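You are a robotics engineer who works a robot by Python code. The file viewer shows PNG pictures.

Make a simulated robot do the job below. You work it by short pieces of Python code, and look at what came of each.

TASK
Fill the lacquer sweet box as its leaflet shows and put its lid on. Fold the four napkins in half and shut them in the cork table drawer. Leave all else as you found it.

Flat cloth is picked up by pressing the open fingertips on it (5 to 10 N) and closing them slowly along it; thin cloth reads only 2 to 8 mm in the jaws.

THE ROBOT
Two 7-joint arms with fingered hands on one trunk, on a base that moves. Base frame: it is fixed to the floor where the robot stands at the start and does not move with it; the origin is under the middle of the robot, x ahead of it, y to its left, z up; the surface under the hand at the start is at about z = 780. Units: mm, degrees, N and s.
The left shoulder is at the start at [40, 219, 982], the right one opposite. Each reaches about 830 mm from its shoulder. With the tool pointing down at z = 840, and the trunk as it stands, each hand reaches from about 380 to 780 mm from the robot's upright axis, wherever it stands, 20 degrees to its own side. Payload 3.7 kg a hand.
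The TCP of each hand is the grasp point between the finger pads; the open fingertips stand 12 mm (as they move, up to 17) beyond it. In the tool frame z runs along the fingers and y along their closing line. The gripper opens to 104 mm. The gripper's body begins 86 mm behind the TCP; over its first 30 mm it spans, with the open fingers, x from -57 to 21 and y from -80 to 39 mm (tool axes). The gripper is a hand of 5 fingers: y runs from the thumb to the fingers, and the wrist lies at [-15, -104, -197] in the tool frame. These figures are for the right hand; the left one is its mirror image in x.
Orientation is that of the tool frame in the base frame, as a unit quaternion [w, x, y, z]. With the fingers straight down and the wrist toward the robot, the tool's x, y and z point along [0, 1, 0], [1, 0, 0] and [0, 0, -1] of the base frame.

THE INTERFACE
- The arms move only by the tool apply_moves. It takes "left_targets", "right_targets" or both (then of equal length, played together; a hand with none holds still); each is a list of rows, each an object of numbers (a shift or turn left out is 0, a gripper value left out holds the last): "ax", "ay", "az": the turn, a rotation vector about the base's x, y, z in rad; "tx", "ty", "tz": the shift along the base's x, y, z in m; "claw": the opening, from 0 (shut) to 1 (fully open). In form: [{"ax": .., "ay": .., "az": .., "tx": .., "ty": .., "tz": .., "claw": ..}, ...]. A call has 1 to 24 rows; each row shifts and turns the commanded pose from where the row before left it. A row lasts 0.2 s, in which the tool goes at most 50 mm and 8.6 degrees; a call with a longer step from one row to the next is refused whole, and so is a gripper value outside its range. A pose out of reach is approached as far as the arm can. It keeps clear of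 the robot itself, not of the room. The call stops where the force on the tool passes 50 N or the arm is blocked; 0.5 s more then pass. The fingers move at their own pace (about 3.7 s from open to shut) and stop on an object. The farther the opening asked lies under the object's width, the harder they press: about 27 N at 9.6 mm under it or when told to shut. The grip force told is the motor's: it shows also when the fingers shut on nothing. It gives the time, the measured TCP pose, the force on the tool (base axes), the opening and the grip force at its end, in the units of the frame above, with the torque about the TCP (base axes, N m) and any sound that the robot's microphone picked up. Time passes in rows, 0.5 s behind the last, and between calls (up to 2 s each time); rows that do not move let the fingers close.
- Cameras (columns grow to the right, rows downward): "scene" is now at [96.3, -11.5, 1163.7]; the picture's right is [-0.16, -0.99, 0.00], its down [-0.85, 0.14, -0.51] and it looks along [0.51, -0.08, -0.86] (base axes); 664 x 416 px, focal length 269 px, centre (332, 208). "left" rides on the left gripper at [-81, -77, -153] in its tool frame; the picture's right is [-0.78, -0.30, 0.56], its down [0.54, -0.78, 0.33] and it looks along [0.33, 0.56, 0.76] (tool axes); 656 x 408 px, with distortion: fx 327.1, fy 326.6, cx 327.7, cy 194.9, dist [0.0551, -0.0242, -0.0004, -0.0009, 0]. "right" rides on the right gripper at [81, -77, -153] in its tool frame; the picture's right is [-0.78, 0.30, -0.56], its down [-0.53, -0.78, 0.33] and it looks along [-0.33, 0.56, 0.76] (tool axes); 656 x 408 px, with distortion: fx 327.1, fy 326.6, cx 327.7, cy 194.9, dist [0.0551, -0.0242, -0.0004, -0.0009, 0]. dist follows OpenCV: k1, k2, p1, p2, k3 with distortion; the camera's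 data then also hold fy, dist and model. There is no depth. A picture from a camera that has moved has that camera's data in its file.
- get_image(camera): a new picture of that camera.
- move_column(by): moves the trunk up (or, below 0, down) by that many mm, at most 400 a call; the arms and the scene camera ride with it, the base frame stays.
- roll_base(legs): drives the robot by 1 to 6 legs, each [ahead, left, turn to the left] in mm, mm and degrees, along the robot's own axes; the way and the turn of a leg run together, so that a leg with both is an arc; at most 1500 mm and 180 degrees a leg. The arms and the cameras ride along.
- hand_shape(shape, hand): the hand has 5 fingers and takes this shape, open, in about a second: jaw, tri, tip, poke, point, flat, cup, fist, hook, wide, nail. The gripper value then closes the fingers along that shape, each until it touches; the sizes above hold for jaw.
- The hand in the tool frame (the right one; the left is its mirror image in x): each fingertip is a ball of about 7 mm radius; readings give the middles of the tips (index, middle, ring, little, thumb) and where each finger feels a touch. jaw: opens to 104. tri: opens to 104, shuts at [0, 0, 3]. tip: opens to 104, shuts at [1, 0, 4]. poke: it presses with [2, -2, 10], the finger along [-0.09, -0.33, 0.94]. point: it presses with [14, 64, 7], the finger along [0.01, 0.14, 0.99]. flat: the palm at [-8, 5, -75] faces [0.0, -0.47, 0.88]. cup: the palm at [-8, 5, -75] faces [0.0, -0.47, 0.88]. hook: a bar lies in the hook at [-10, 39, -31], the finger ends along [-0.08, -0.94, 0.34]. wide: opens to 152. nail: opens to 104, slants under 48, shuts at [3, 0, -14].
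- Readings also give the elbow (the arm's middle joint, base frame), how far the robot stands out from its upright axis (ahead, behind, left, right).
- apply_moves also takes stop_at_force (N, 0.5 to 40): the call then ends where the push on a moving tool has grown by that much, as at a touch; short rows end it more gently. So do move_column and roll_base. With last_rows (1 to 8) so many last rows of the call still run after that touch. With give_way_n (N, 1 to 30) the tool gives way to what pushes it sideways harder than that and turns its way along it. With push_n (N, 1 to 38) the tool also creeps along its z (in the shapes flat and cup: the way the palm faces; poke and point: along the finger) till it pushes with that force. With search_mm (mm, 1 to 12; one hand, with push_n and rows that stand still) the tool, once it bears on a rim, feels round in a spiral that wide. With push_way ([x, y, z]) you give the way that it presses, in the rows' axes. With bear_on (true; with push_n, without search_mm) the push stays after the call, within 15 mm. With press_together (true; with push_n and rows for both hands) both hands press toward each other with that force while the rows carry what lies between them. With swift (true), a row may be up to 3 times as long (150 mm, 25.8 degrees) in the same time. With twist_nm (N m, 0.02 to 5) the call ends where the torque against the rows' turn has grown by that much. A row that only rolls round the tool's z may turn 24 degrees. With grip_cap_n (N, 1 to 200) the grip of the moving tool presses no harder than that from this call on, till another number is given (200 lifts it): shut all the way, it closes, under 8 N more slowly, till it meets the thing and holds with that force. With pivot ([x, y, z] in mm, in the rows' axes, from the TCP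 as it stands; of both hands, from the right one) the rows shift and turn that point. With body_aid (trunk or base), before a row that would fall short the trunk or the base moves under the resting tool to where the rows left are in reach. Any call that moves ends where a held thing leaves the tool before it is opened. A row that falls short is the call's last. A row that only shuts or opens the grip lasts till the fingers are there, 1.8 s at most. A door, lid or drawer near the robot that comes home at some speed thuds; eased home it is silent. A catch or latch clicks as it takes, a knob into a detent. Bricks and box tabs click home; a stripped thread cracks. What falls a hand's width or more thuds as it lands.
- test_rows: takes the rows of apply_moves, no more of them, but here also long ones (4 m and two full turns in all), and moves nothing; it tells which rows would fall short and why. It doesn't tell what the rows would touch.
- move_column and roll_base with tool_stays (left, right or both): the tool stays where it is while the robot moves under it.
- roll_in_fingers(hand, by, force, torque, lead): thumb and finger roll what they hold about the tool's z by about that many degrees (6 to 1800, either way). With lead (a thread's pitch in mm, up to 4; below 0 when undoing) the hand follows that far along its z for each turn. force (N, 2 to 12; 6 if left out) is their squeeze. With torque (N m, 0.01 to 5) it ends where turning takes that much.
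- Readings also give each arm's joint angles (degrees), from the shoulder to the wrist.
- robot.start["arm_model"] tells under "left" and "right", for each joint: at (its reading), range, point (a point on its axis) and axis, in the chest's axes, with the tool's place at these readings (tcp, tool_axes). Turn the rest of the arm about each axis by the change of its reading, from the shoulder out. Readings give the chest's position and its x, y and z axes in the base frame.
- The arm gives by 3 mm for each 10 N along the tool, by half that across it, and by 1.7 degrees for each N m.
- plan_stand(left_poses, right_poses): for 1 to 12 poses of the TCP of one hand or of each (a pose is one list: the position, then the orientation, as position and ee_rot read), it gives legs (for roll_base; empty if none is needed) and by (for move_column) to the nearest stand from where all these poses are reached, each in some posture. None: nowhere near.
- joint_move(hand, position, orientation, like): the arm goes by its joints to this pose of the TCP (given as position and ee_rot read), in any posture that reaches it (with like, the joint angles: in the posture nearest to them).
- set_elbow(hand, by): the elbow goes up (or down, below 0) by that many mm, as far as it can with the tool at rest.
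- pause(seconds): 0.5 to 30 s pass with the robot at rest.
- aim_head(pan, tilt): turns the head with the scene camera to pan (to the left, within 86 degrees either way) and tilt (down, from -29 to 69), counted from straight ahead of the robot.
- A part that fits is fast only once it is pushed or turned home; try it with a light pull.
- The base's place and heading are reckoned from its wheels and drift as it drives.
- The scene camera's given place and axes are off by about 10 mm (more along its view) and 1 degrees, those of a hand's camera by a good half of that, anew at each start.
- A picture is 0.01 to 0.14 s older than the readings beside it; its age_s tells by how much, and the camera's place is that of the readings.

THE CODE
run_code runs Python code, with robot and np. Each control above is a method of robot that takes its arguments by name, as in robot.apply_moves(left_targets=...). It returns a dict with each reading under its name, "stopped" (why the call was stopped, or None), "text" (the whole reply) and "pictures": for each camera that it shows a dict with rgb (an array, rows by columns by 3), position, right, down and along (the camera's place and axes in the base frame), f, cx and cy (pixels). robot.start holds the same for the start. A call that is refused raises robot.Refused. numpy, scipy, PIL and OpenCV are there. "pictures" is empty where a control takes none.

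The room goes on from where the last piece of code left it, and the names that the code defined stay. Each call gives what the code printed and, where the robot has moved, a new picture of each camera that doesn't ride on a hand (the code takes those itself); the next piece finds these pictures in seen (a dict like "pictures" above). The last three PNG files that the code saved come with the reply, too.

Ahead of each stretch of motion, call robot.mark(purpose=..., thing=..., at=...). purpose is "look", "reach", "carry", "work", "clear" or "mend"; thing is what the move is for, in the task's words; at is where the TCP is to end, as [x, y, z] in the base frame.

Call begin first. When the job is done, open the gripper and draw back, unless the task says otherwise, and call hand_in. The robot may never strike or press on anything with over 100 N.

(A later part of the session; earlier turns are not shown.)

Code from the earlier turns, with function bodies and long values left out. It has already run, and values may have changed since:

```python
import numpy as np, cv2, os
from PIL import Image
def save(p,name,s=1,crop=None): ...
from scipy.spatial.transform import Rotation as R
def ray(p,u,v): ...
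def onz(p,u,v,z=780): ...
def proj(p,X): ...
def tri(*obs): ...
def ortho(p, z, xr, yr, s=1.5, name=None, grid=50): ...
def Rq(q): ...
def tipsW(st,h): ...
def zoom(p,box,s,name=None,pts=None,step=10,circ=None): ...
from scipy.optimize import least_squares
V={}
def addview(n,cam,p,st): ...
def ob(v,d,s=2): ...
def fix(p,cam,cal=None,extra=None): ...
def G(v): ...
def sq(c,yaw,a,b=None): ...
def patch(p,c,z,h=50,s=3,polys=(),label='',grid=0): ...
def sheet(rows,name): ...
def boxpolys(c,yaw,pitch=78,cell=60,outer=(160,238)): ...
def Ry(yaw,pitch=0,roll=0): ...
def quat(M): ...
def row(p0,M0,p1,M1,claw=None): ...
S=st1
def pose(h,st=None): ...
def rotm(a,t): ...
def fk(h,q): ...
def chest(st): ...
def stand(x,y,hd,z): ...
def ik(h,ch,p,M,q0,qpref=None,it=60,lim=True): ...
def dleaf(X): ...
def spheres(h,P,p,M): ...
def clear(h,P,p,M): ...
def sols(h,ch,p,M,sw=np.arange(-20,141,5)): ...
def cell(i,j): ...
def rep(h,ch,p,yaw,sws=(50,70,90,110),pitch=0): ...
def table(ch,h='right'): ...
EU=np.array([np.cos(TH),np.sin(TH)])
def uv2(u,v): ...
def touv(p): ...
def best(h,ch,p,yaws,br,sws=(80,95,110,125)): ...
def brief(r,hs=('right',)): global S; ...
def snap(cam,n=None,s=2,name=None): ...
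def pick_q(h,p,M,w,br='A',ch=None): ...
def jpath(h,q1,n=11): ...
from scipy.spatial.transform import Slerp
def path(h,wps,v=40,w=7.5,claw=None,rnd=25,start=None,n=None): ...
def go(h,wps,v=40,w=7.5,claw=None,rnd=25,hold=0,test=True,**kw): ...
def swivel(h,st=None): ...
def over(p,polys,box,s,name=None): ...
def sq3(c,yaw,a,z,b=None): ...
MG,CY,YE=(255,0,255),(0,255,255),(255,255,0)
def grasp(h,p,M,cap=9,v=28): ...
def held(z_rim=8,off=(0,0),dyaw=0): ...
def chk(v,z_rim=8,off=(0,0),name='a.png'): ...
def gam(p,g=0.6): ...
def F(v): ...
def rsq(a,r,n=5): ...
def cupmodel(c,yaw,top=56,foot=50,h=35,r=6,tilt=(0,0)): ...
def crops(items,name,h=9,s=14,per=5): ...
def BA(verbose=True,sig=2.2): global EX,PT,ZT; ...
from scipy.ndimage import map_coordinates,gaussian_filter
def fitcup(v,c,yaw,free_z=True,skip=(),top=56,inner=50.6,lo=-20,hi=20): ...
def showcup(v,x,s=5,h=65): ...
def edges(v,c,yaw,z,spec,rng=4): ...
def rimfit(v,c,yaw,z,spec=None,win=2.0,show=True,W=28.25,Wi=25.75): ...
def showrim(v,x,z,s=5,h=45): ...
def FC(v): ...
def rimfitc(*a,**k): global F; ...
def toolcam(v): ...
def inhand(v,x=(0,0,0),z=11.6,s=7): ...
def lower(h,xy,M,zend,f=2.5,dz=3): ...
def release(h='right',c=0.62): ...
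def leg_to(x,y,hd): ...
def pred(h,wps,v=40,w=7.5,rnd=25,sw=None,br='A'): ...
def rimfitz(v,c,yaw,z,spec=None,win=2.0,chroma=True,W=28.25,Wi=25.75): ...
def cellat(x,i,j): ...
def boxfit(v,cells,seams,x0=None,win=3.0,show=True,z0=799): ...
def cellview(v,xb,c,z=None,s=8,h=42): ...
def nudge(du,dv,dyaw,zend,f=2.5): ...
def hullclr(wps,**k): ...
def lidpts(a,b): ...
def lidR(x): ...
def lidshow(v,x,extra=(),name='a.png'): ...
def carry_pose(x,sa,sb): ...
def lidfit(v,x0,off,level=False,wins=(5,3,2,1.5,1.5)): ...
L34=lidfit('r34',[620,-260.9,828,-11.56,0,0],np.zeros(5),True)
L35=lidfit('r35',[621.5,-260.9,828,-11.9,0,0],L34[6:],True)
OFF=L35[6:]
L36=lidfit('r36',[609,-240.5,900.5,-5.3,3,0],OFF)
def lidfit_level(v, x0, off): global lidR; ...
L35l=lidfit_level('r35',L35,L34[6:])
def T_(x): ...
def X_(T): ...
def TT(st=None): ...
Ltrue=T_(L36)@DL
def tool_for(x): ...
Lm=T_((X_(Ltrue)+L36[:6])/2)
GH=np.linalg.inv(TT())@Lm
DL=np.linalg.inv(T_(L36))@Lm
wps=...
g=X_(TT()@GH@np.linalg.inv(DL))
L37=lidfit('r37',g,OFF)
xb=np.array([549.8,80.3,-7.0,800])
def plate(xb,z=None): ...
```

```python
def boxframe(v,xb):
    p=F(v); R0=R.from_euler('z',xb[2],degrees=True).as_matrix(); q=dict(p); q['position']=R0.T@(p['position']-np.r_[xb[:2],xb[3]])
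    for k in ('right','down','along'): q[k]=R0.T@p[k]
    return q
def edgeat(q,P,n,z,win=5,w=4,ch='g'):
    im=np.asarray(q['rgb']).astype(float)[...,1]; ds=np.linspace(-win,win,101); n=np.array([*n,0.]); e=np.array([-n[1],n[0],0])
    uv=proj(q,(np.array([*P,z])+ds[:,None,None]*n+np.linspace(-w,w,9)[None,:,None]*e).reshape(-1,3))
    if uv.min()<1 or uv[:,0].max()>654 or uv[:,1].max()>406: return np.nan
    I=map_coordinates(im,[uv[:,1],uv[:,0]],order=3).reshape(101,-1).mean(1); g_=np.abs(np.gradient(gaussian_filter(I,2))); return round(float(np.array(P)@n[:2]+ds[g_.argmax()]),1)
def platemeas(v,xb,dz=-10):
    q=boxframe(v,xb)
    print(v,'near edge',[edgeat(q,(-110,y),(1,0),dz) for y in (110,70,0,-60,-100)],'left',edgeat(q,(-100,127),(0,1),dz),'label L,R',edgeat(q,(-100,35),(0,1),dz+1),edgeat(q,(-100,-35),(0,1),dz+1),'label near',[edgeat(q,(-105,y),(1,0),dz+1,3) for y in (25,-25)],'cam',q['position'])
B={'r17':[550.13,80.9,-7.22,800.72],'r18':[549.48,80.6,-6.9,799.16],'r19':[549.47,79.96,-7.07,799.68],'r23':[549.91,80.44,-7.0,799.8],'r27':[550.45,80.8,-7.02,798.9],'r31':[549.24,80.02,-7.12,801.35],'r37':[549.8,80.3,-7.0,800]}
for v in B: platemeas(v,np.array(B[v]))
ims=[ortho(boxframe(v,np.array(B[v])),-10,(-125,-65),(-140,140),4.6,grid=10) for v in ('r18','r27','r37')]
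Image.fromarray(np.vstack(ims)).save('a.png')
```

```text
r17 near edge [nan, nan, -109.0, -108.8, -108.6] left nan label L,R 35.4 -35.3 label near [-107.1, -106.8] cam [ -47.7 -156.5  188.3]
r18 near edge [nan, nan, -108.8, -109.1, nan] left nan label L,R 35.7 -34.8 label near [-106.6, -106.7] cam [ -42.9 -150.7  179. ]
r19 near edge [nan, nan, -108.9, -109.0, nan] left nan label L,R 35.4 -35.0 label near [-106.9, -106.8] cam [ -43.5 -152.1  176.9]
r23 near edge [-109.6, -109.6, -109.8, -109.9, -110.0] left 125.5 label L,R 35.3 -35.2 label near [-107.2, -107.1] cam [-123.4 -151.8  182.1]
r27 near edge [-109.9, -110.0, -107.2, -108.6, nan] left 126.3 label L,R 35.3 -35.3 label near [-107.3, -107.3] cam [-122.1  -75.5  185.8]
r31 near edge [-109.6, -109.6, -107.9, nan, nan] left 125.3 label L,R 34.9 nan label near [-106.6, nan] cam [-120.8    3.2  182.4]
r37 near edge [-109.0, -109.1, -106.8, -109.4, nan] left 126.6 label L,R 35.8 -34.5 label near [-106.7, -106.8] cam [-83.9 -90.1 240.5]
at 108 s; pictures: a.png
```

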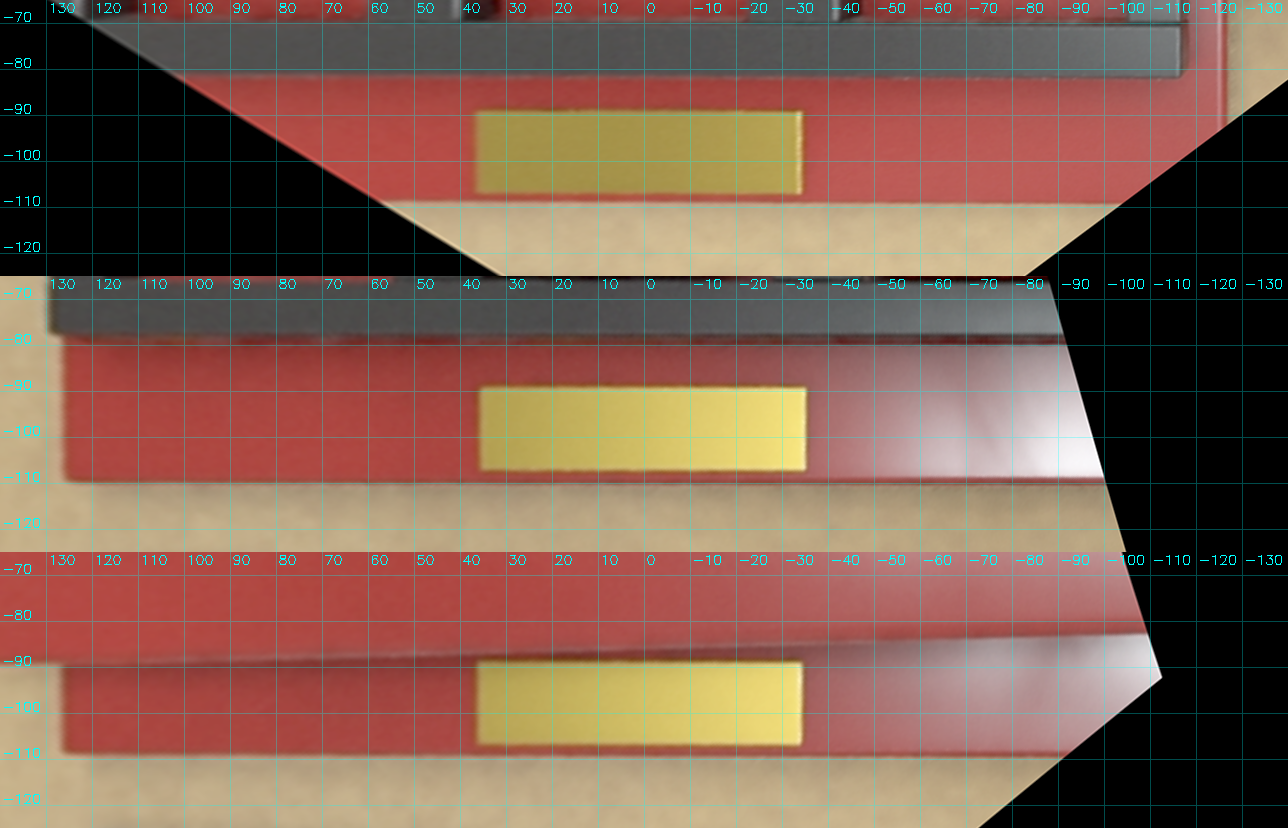

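```python
GH=np.linalg.inv(TT())@T_(L37)@DL
wps=[tool_for([550.1,80.8,872,82.95,-0.2,0]),tool_for([550.1,80.8,852,82.95,-0.2,0])]
rows,_=path('right',wps,v=5,w=1,rnd=2)
r=brief(robot.apply_moves(right_targets=rows,stop_at_force=4))
snap('right','r38',0)
g=X_(TT()@GH@np.linalg.inv(DL))
L38=lidfit('r38',g,OFF); print(X_(T_(L38)@DL))
xb=np.array([550.1,80.8,-7.05,800]); platemeas('r38',xb)
lidshow('r38',np.r_[L38[:6],246,168],[(plate(xb),MG)])
ortho(boxframe('r38',xb),-10,(-125,-65),(-140,140),4.6,'b.png',grid=10);
```

```text
t 110.6 stopped: None
right [549.4  76.6 866.2] ypr [83.1 -3.  -0.7] F [-0.2, 0.4, -1.9] T [-0.05, -0.02, 0.0] w 17.8 g 20.8 
   q [78.8, 28.4, -103.8, 76.0, 114.4, -35.9, -47.5] elb [372.9, -253.0, 1165.9] clr 68/3
   right_touch : [[8.1, 10.8, 0.5], [-6.5, 8.0, 3.1], None, None, [-0.5, -14.0, -1.5]]
   right joints allow a turn about the tool's z of : [10.0, -60.0]
   base [19.2, 65.8, 5.2] chest [23.2, 69.2, 1226.5]
r38 [549.09, 79.21, 853.24, 86.57, 0.24, 0.13, -0.43, 1.2, -0.0, -0.21, -0.27] n [19 13  0 10 22] rms 0.52
[549.7  79.3 852.4  86.6  -0.3   0.1]
r38 near edge [-109.3, -109.3, -106.9, -109.4, nan] left 125.3 label L,R 34.7 -35.5 label near [-106.9, -106.8] cam [-85.4 -89.  212.2]
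at 111 s; pictures: scene, a.png, b.png
```

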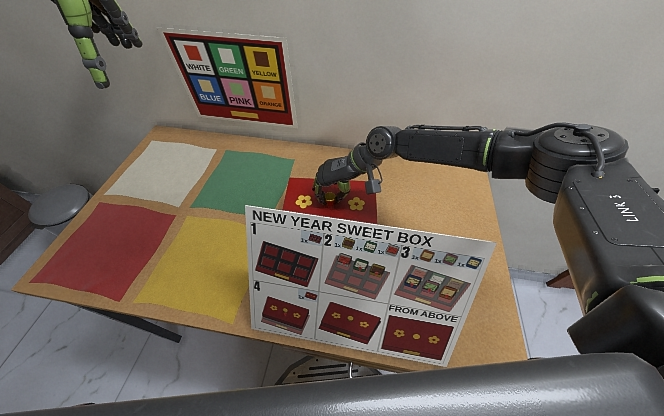

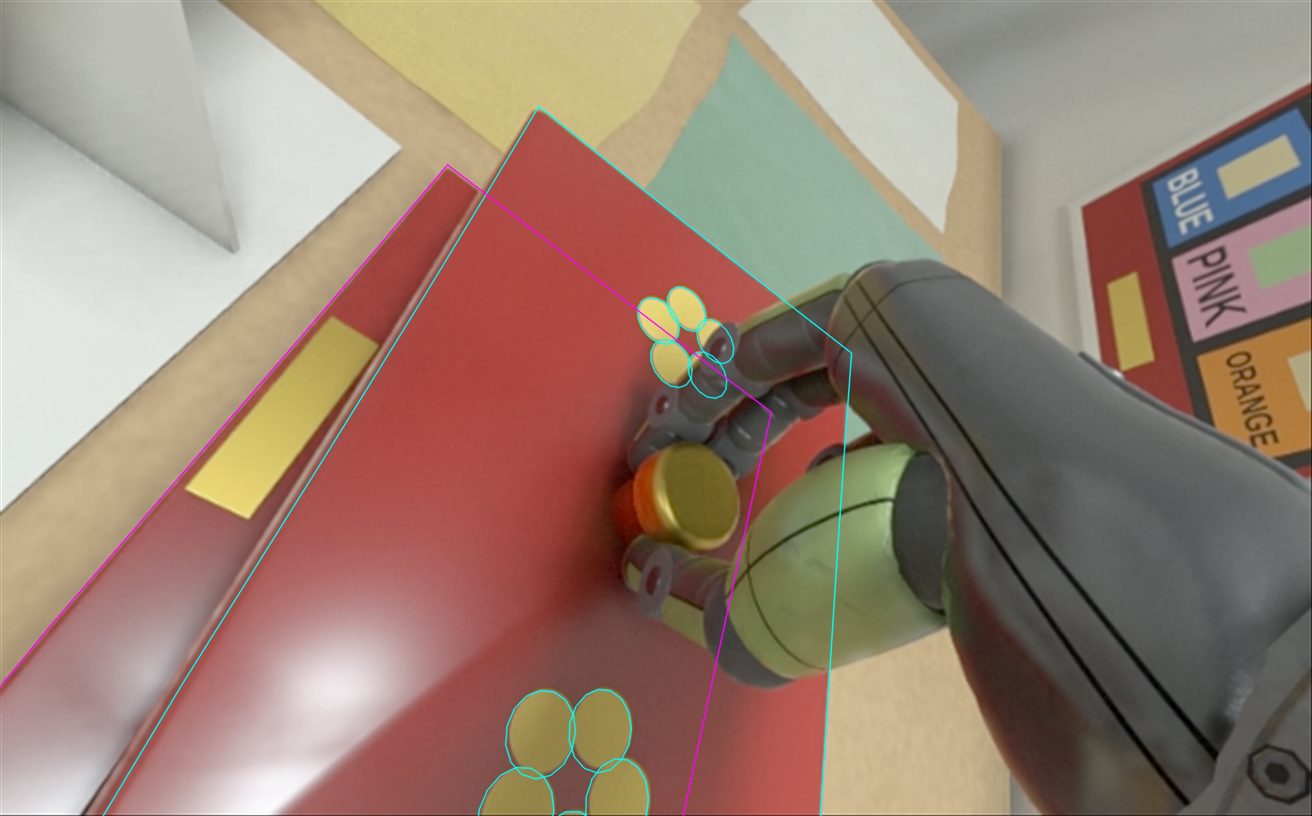

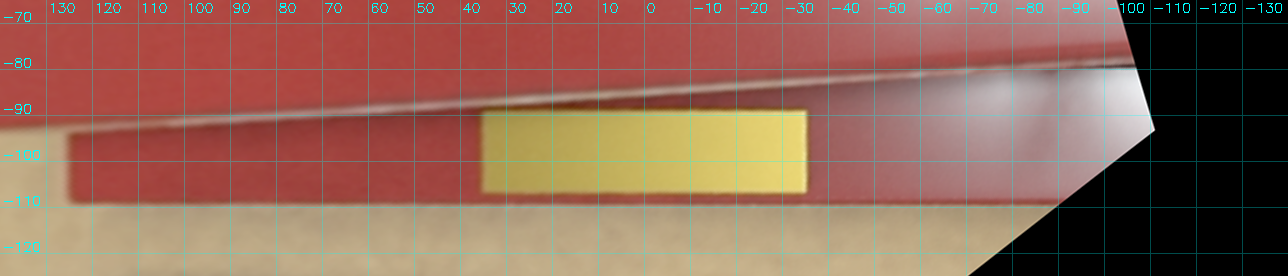

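```python
rr=robot.get_image(camera='right'); print(rr['taken'],rr['text']); addview('r39','right',rr['pictures']['right'],S)
L39=lidfit('r39',L38,OFF); print(X_(T_(L39)@DL))
for v in ('r36','r37','r38'): print(V[v][2]['time'],V[v][2]['right_fingertips'],V[v][2]['right_finger_force'])
sheet([[zoom(F(v),(290,150,420,330),3.3) for v in ('r36','r37','r39')]],'a.png')
```

```text
taken
r39 [549.09, 79.21, 853.25, 86.56, 0.25, 0.14, -0.43, 1.2, -0.0, -0.21, -0.27] n [19 13  0 10 22] rms 0.51
[549.7  79.3 852.5  86.6  -0.3   0.1]
104.7 [[9.1, 14.4, 4.1], [-10.0, 13.1, 2.7], [-24.1, -4.0, -65.2], [-37.7, -6.7, -71.2], [0.1, -15.4, 2.3]] 20.3
108.3 [[8.4, 13.6, 3.1], [-10.0, 13.1, 2.7], [-24.1, -4.0, -65.2], [-37.7, -6.7, -71.2], [0.0, -15.7, 0.2]] 22.0
110.6 [[10.0, 14.0, 3.9], [-10.0, 13.1, 2.7], [-24.1, -4.0, -65.2], [-37.7, -6.7, -71.2], [-0.9, -15.3, 0.8]] 20.8
at 111 s; pictures: a.png
```

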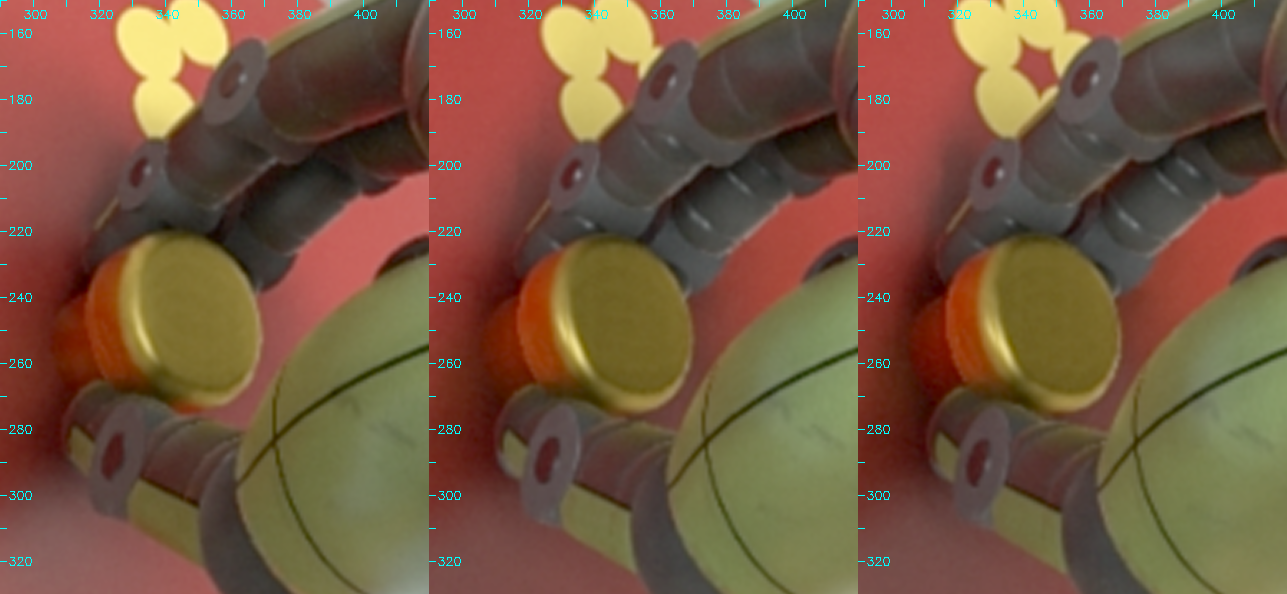

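```python
GH=np.linalg.inv(TT())@T_(L39)@DL
p,M=pose('right'); p1,M1=tool_for([550.0,80.3,852,82.95,-0.3,0.1])
rows=[row(p,M,(p+p1)/2,Slerp([0,1],R.from_matrix([M,M1]))(.5).as_matrix())]; rows.append(dict(rows[0])); rows+=[dict(tx=0.0)]+[dict(tz=-0.003)]*8
r=brief(robot.apply_moves(right_targets=rows,stop_at_force=4))
snap('right','r40',0)
g=X_(TT()@GH@np.linalg.inv(DL))
L40=lidfit('r40',g,OFF); print(X_(T_(L40)@DL)); platemeas('r40',xb)
lidshow('r40',np.r_[L40[:6],246,168],[(plate(xb),MG)])
ortho(boxframe('r40',xb),-10,(-125,-65),(-140,140),4.6,'b.png',grid=10);
```

```text
t 113.3 stopped: stopped in row 11 (right hand): the force on the tool changed by as much as was asked; the commanded pose now lies on the row's line, as far along as the tool got
right [550.   77.7 848.3] ypr [79.7 -3.  -0.6] F [0.1, 0.2, -1.5] T [-0.03, -0.1, 0.02] w 17.8 g 20.9 
   q [78.1, 27.7, -106.5, 75.7, 112.9, -31.4, -43.5] elb [373.0, -250.0, 1161.8] clr 70/3
   right_touch : [[7.8, 11.1, 0.0], [-6.3, 7.5, 4.5], None, None, [1.1, -14.5, -1.8]]
   right joints allow a turn about the tool's z of : [10.0, -60.0]
   stopped in row 11 (right hand) : the force on the tool changed by as much as was asked; the commanded pose now lies on the row's line, as far along as the tool got
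   base [19.2, 65.8, 5.2] chest [23.4, 69.2, 1226.6]
r40 [546.89, 79.5, 836.63, 80.34, 0.25, -1.54, -0.43, 1.2, -0.0, -0.21, -0.27] n [18 15  0  6 21] rms 0.57
[547.5  79.5 835.9  80.4  -0.3  -1.5]
r40 near edge [-109.4, -109.4, -107.1, -109.7, nan] left 125.5 label L,R 34.9 -35.2 label near [-107.0, -107.0] cam [-89.7 -82.2 194.2]
at 113 s; pictures: scene, a.png, b.png
```

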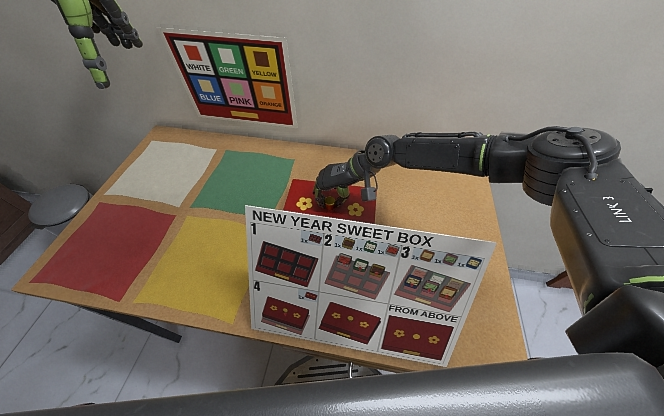

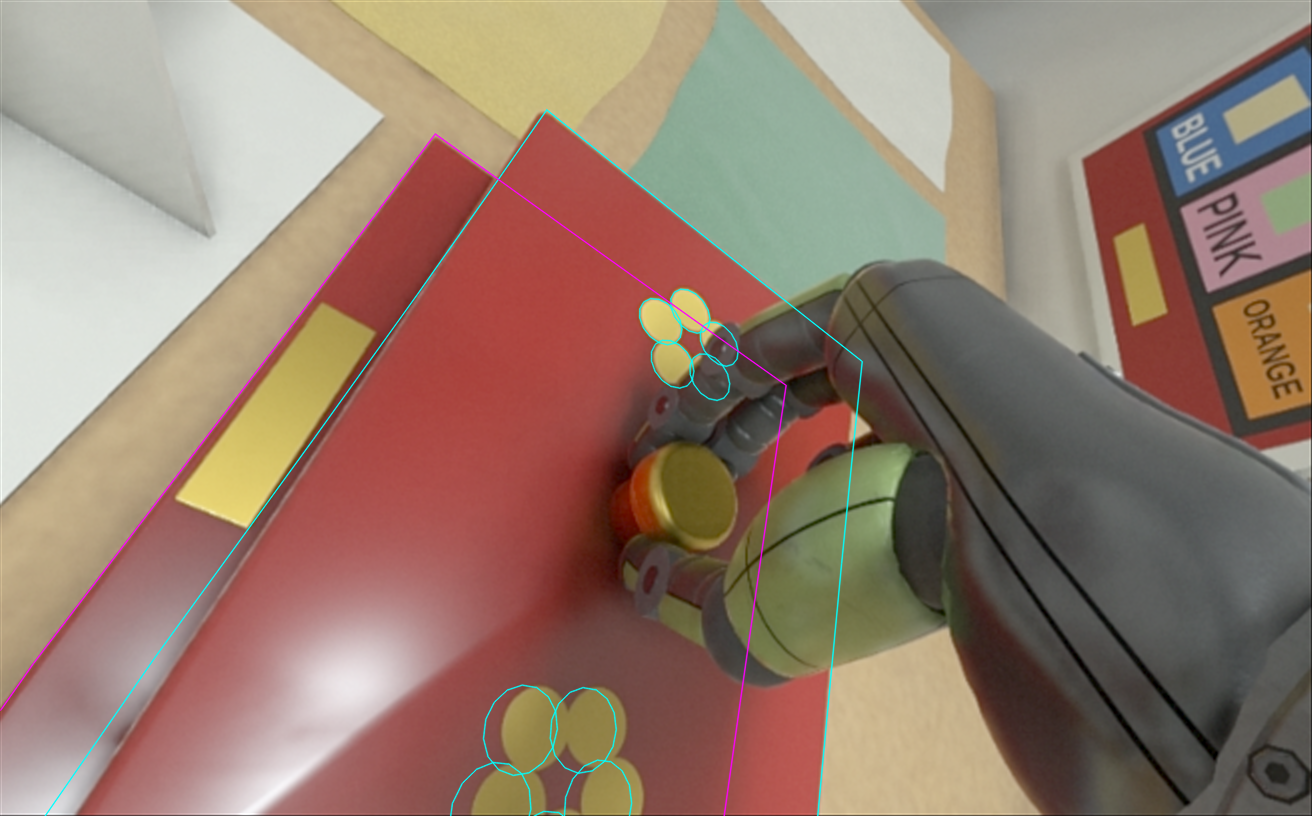

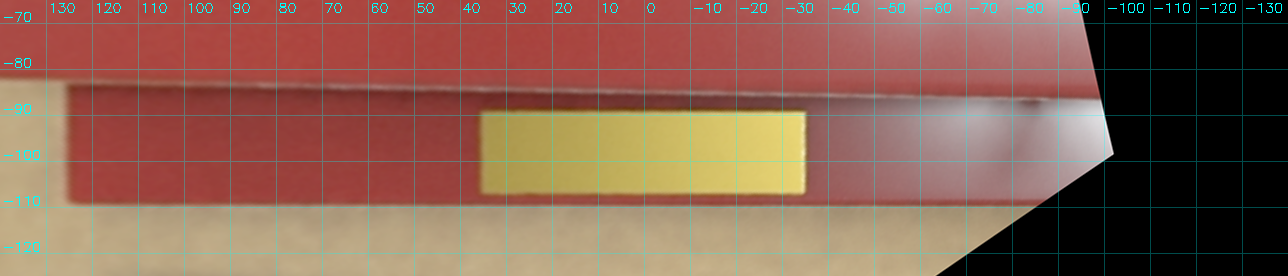

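```python
best_=None
for g0 in ([549.5,80,835,82.2,0,0],[548,80,836,82.2,0,2],[548,80,836,82.2,0,3.5],[551,80,836,82.2,0,-2]):
    Lx=lidfit('r40',g0,OFF,wins=(4,3,2,1.5,1.5))
lidshow('r40',np.r_[lidfit('r40',[548,80,836,82.2,0,2],OFF,wins=(4,3,2,1.5,1.5))[:6],246,168],[(plate(xb),MG)])
ps4=snap('scene','s4',0); zoom(F('s4'),(270,160,400,230),9,'b.png');
```

```text
r40 [549.81, 80.6, 834.65, 81.91, -0.15, -0.59, -0.43, 1.2, -0.0, -0.21, -0.26] n [19 12  0  9 22] rms 0.18
r40 [549.81, 80.6, 834.64, 81.91, -0.16, -0.6, -0.43, 1.2, -0.0, -0.21, -0.26] n [19 12  0  9 22] rms 0.18
r40 [549.81, 80.59, 834.64, 81.91, -0.16, -0.6, -0.43, 1.2, -0.0, -0.21, -0.26] n [19 12  0  9 22] rms 0.18
r40 [549.81, 80.6, 834.65, 81.91, -0.15, -0.59, -0.43, 1.2, -0.0, -0.21, -0.26] n [19 12  0  9 22] rms 0.18
r40 [549.81, 80.6, 834.64, 81.91, -0.16, -0.6, -0.43, 1.2, -0.0, -0.21, -0.26] n [19 12  0  9 22] rms 0.18
at 113 s; pictures: a.png, b.png
```

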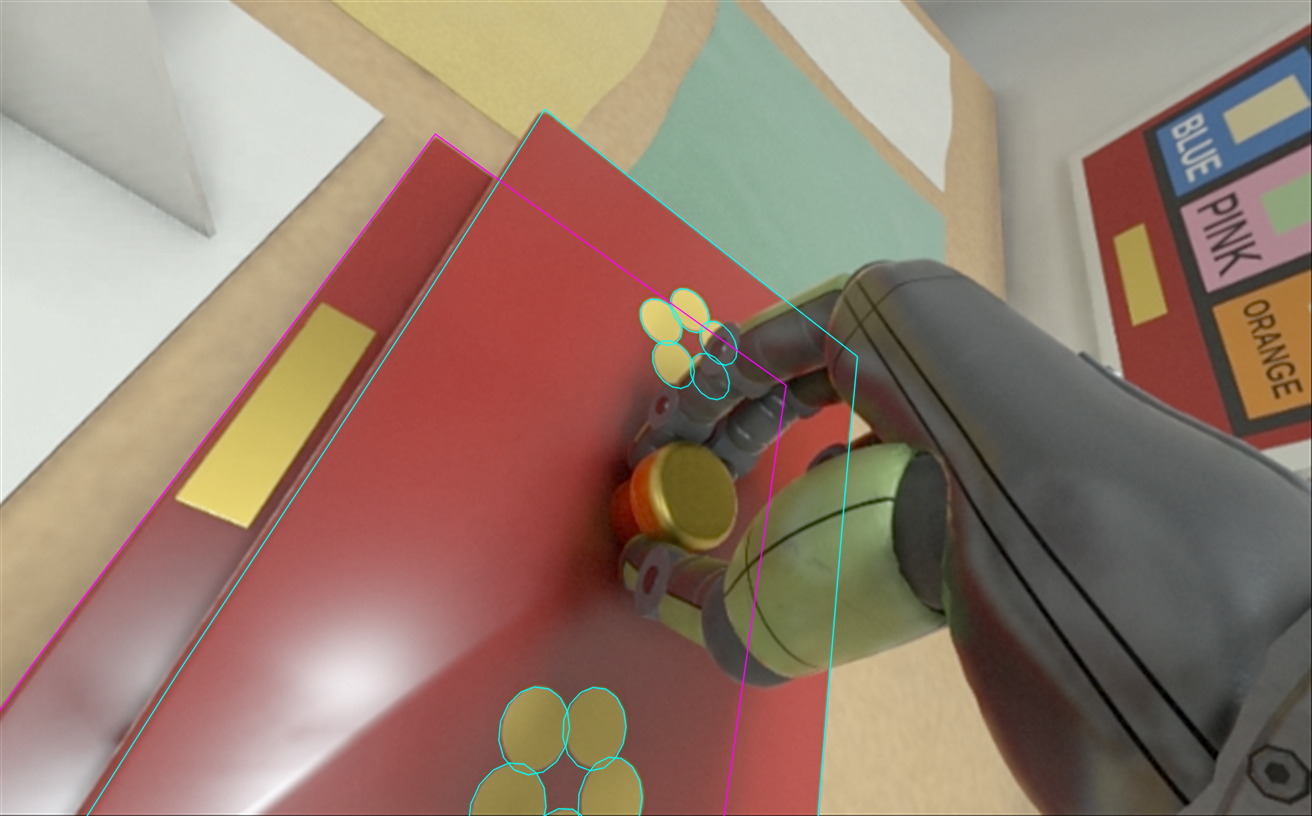

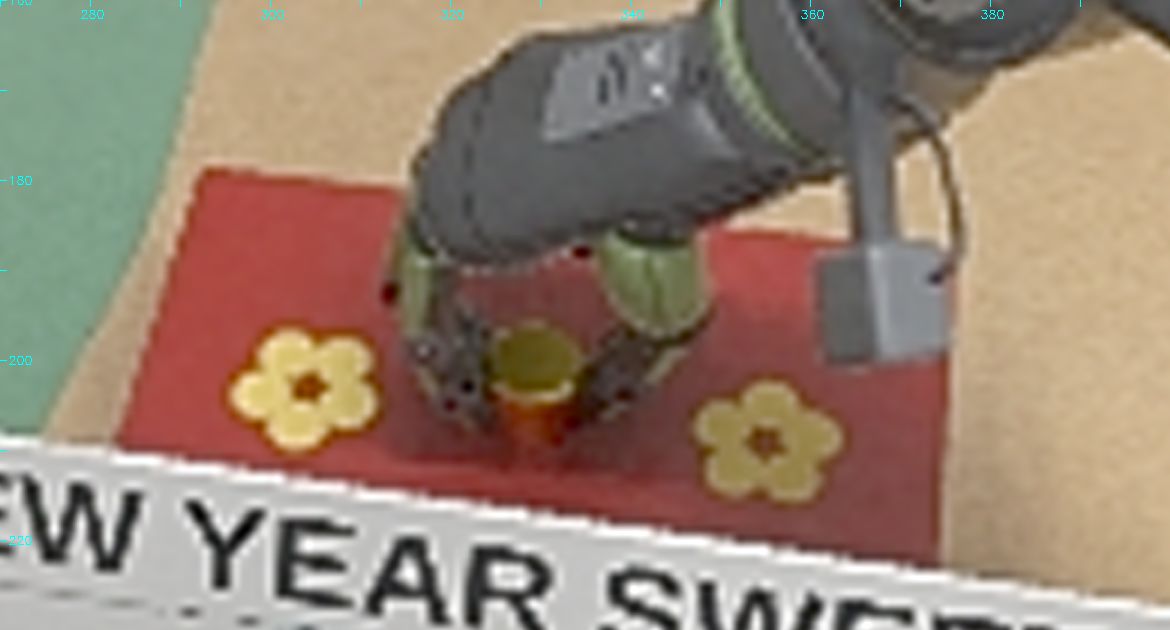

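```python
robot.mark(purpose='work',thing='press the lid home',at=[550,78,847])
r=brief(robot.apply_moves(right_targets=[dict(tx=0.0)]*3,push_n=8))
robot.mark(purpose='clear',thing='lid of the sweet box',at=[575,20,1000])
release(c=0.48)
snap('right','r41',0)
L41=lidfit('r41',[549.8,80.6,834.6,81.9,0,0],OFF,wins=(4,3,2,1.5,1.5))
p,M=pose('right')
wps=[(p+[3,0,40],M),([585,30,960],Ry(62))]
pred('right',wps,rnd=10)
r=go('right',wps,rnd=10)
snap('right','r42');
```

```text
t 114.2 stopped: None
right [549.5  77.8 848. ] ypr [79.7 -3.1 -0.8] F [-2.5, -1.7, 7.4] T [-0.13, -0.05, 0.05] w 17.8 g 21.3 
   q [77.8, 27.5, -106.2, 75.3, 112.9, -31.6, -43.9] elb [373.0, -249.0, 1160.1] clr 69/3
   left_mean force : [0.21, -0.09, 0.03]
   right_mean force : [-1.37, -1.38, 4.76]
   right_touch : [[7.3, 11.3, 0.6], [-5.7, 7.5, 4.1], None, None, [3.0, -16.5, 2.0]]
   right joints allow a turn about the tool's z of : [10.0, -60.0]
   base [19.2, 65.8, 5.2] chest [21.6, 69.0, 1226.8]
t 116.5 stopped: None
right [549.8  78.2 849.2] ypr [79.6 -2.9 -0.5] F [0.0, 0.6, 3.6] T [-0.19, 0.05, 0.01] w 55.0 g 0.0 
   q [78.1, 27.5, -106.2, 75.6, 112.6, -31.8, -43.1] elb [373.0, -249.1, 1162.0] clr 69/3
   left_mean force : [-0.24, -0.1, -0.09]
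   right_mean force : [0.26, 0.57, 1.18]
   right_touch : [None, None, None, None, [5.0, -45.4, 10.5]]
   right joints allow a turn about the tool's z of : [10.0, -60.0]
   base [19.2, 65.8, 5.2] chest [22.7, 69.5, 1226.5]
r41 [549.59, 80.12, 834.65, 82.03, -0.05, -0.58, -0.43, 1.2, -0.0, -0.21, -0.26] n [18 10  0  6 18] rms 0.13
clearance [(57, 65), (66, 66), (79, 79), (98, 98), (109, 109)]
t 118.3 stopped: None
right [584.8  30.  954.3] ypr [61.9 -0.3  0.3] F [-0.2, 0.2, 0.0] T [-0.03, -0.03, -0.01] w 50.8 g 0.1 
   q [95.5, 34.2, -113.1, 84.6, 106.0, -33.8, -14.1] elb [366.0, -283.1, 1248.0] clr 106/3
   right joints allow a turn about the tool's z of : [0.0, -80.0]
   base [19.2, 65.8, 5.2] chest [22.8, 68.8, 1228.9]
at 118 s; pictures: scene, right.png
```

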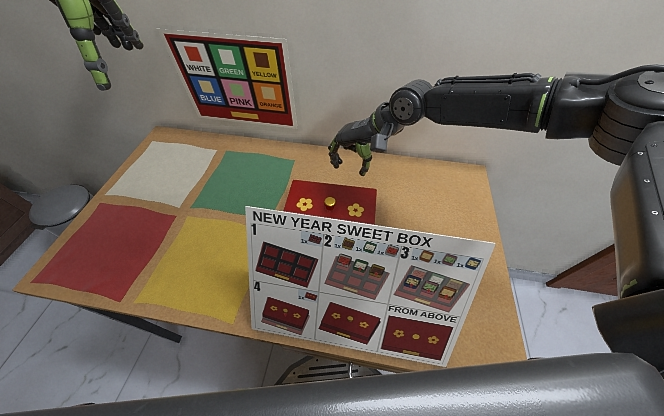

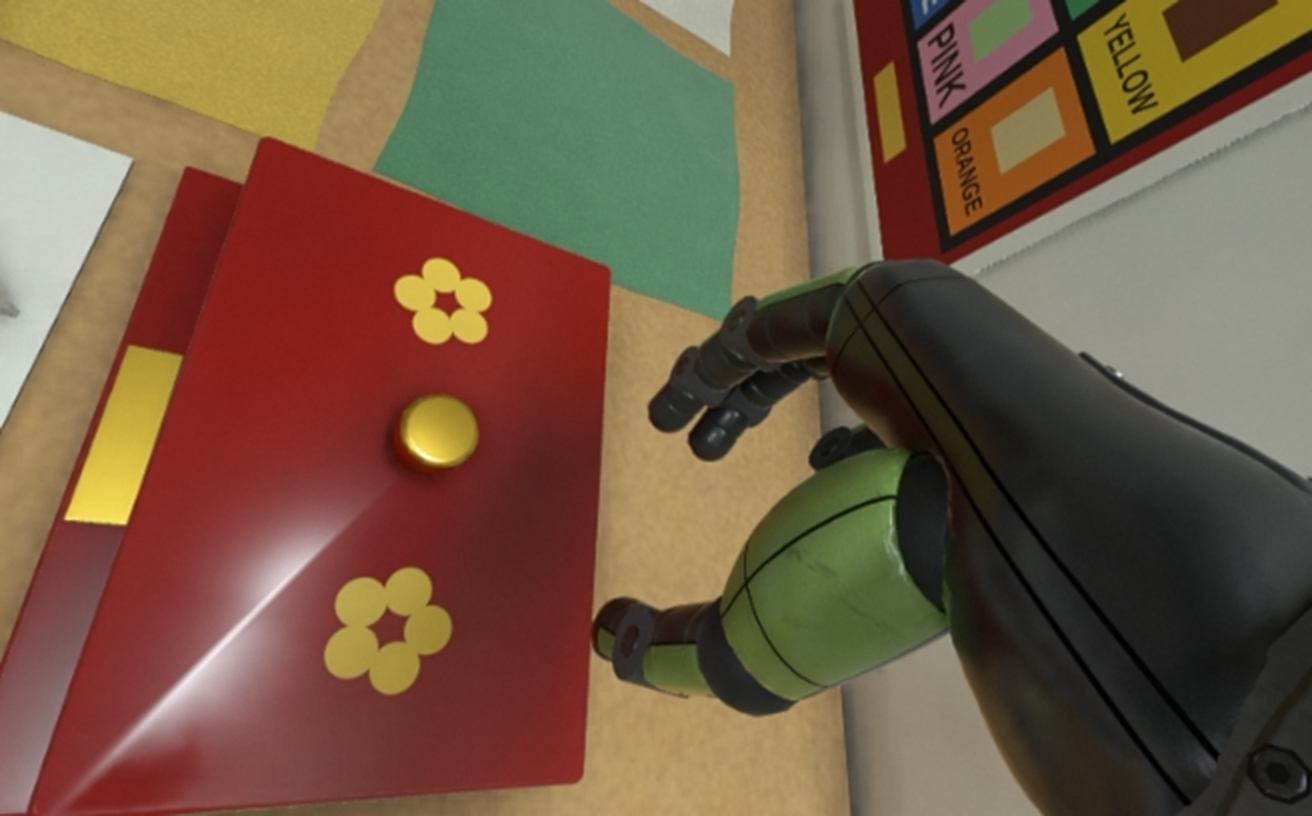

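```python
L42=lidfit('r42',[549.6,80.3,834.6,82,0,0],OFF,wins=(5,3,2,1.5,1.5))
sheet([[zoom(F('s0'),(200,285,460,365),5)],[zoom(F('s1'),(230,335,430,397),6.5)[:400]]],'a.png')
ims=[ortho(F(v),0,(-1600,400),(-1200,1800),0.42,grid=200) for v in ('r25',)]
Image.fromarray(ims[0]).save('b.png')
```

```text
r42 [549.71, 80.06, 834.38, 82.2, -0.16, -0.71, -0.43, 1.2, 0.0, -0.21, -0.27] n [26 24 12 37 80] rms 0.38
at 118 s; pictures: a.png, b.png
```

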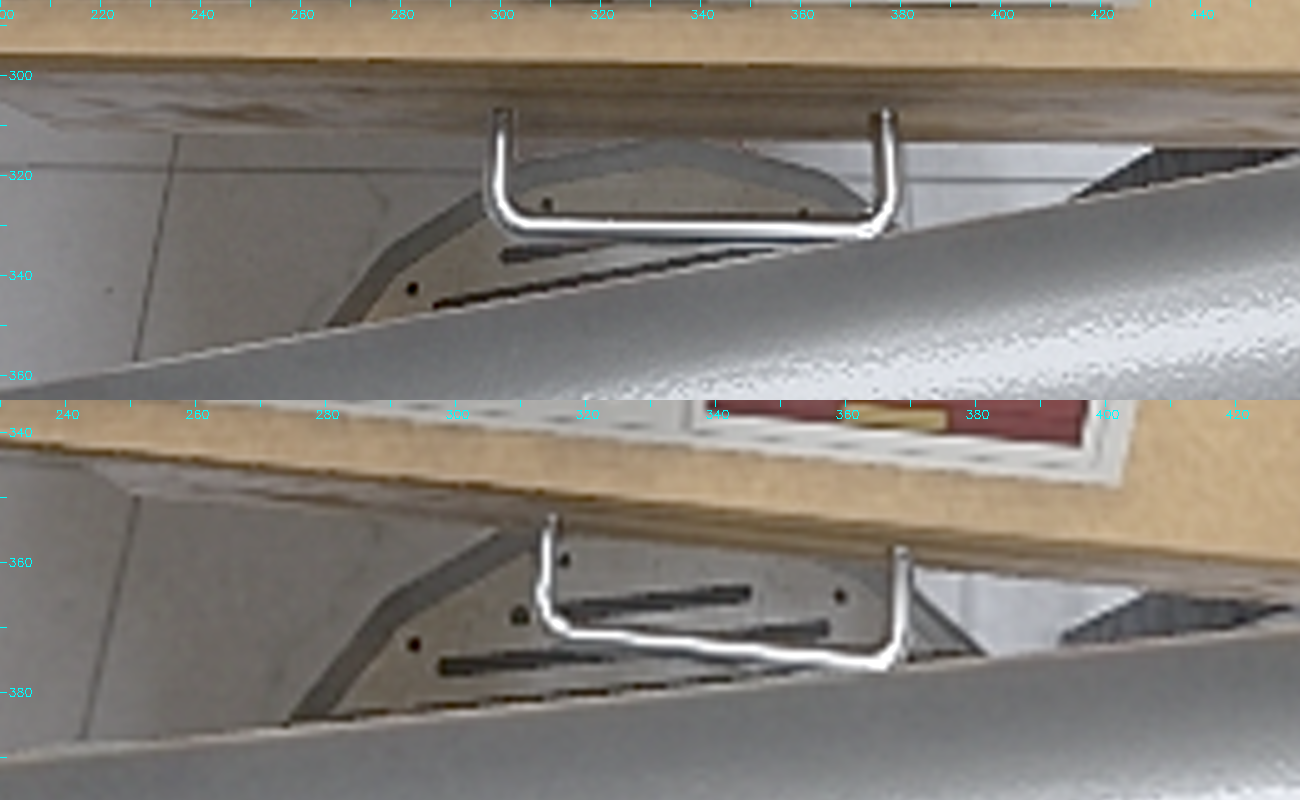

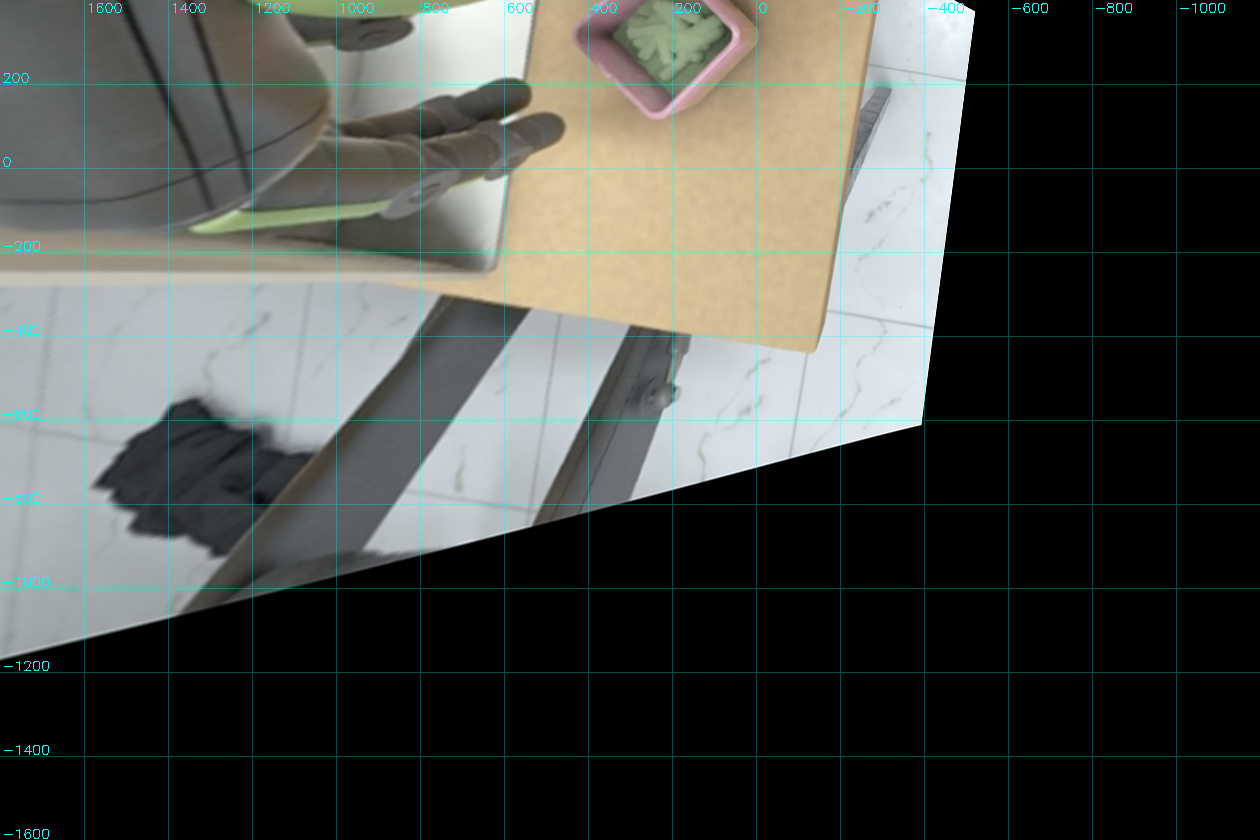

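```python
print(tri((F('s0'),300.3,307),(F('s1'),314.5,353)),tri((F('s0'),377.3,307),(F('s1'),368.7,358)),tri((F('s0'),339,330.5),(F('s1'),341,373.2)))
robot.mark(purpose='look',thing='floor behind the robot',at=[585,30,954])
S=robot.aim_head(pan=-86,tilt=40); snap('scene','s5',2,'a.png')
S=robot.aim_head(pan=86,tilt=40); snap('scene','s6',2,'b.png');
```

```text
(array([194.7,  23.8, 688.8]), [0.7, 0.7]) (array([ 172.7, -105.2,  699.4]), [0.1, 0.1]) (array([149. , -36.8, 676.5]), [0.6, 0.6])
at 123 s; pictures: scene, a.png, b.png
```

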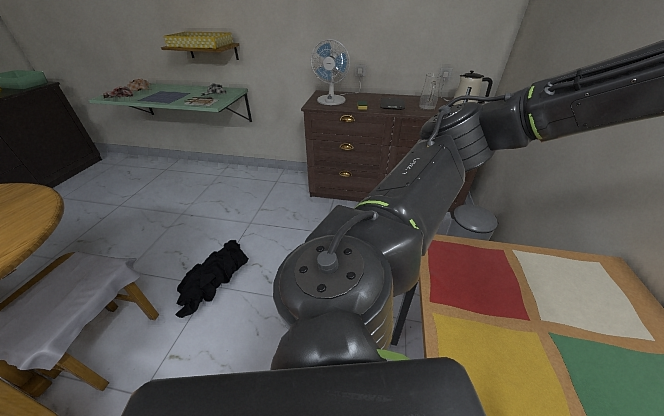

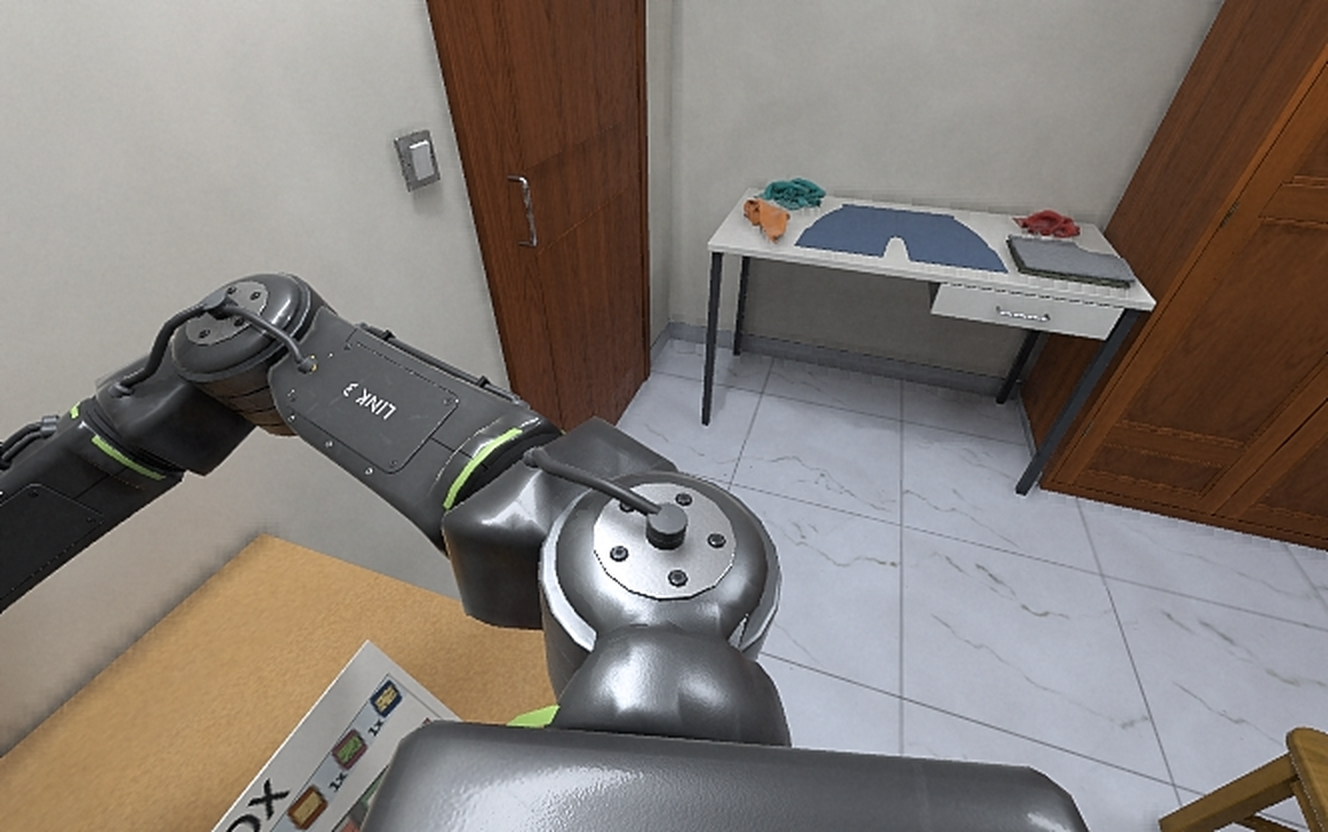

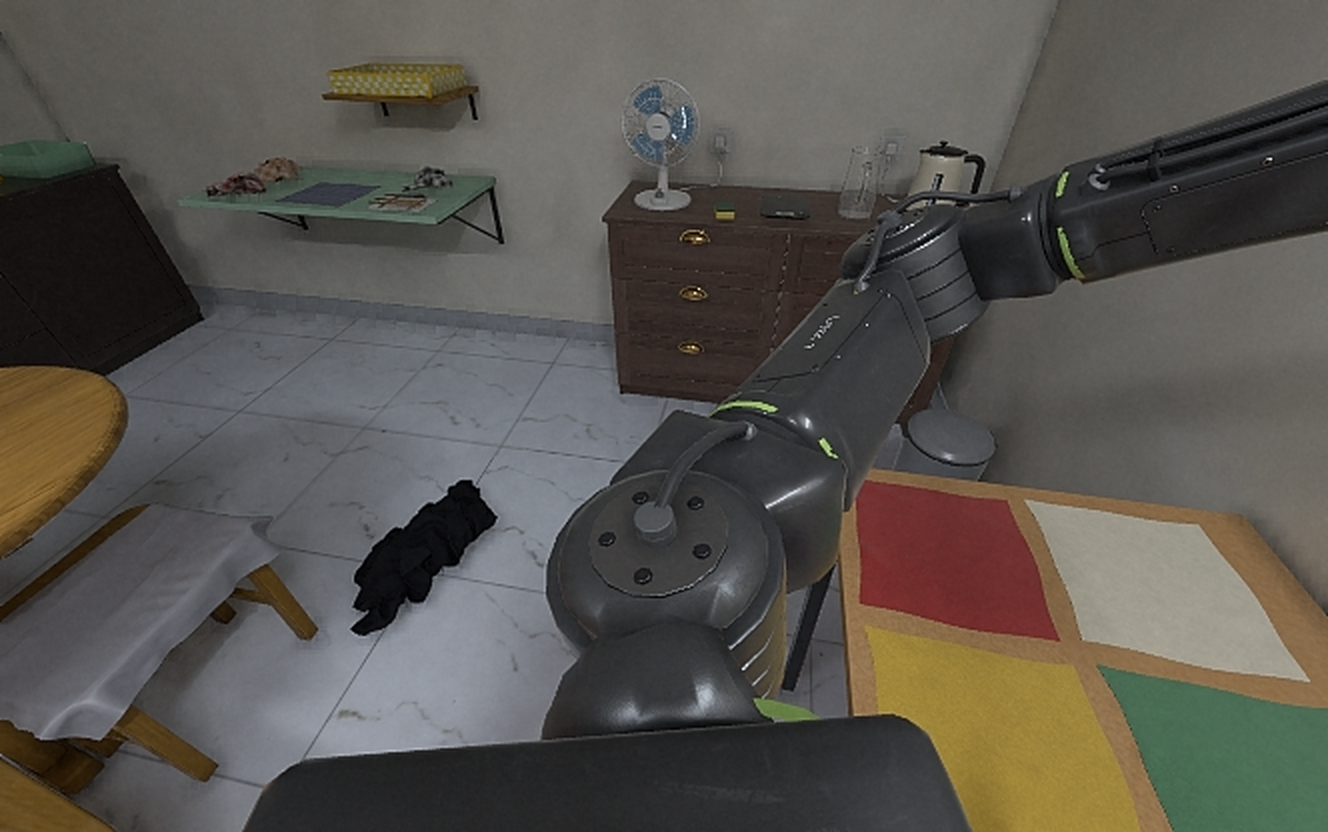

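```python
def U(p): return np.r_[touv(p),p[2]].round()
for n,v,u,w,z in [('leg1','s6',310,637,0),('leg2','s6',205,778,0),('seatA','s6',275,520,450),('seatB','s6',100,735,450),('seatC','s6',40,738,450),('thing','s6',0,760,450),('thing2','s6',115,830,450),('thing hi','s6',0,760,850),('thing2 hi','s6',115,830,850),('rtable','s6',128,410,750),('rtable2','s6',0,556,750),('ped','s6',70,790,0),('cloth','s6',360,633,0),('cloth2','s6',495,518,0),('legR','s5',1165,825,0),('seatR','s5',1295,732,450),('seatR2','s5',1310,830,450),('tleg','s6',790,688,0),('dresser','s6',622,393,0)]:
    print(n,U(onz(F(v),u/2,w/2,z)))
print(touv([19.2,65.8]),U(np.array([194.7,23.8,688.8])),U(np.array([172.7,-105.2,699.4])),U(np.array([149,-36.8,676.5])))
zoom(F('s6'),(0,230,200,416),5,'a.png');
```

```text
leg1 [-1119.   747.     0.]
leg2 [-1118.   393.     0.]
seatA [-1052.   808.   450.]
seatB [-993.  341.  450.]
seatC [-1088.   317.   450.]
thing [-1117.   278.   450.]
thing2 [-840.  237.  450.]
thing hi [-662.  231.  850.]
thing2 hi [-496.  207.  850.]
rtable [-1252.   812.   750.]
rtable2 [-1096.   468.   750.]
ped [-1402.   313.    -0.]
cloth [-988.  786.    0.]
cloth2 [-793. 1256.    0.]
legR [-884. -718.    0.]
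seatR [-852. -728.  450.]
seatR2 [-800. -563.  450.]
tleg [220. 868.   0.]
dresser [-546. 2050.    0.]
[ 8.1 68.1] [188.  56. 689.] [188. -75. 699.] [153. -12. 676.]
at 123 s; pictures: a.png
```

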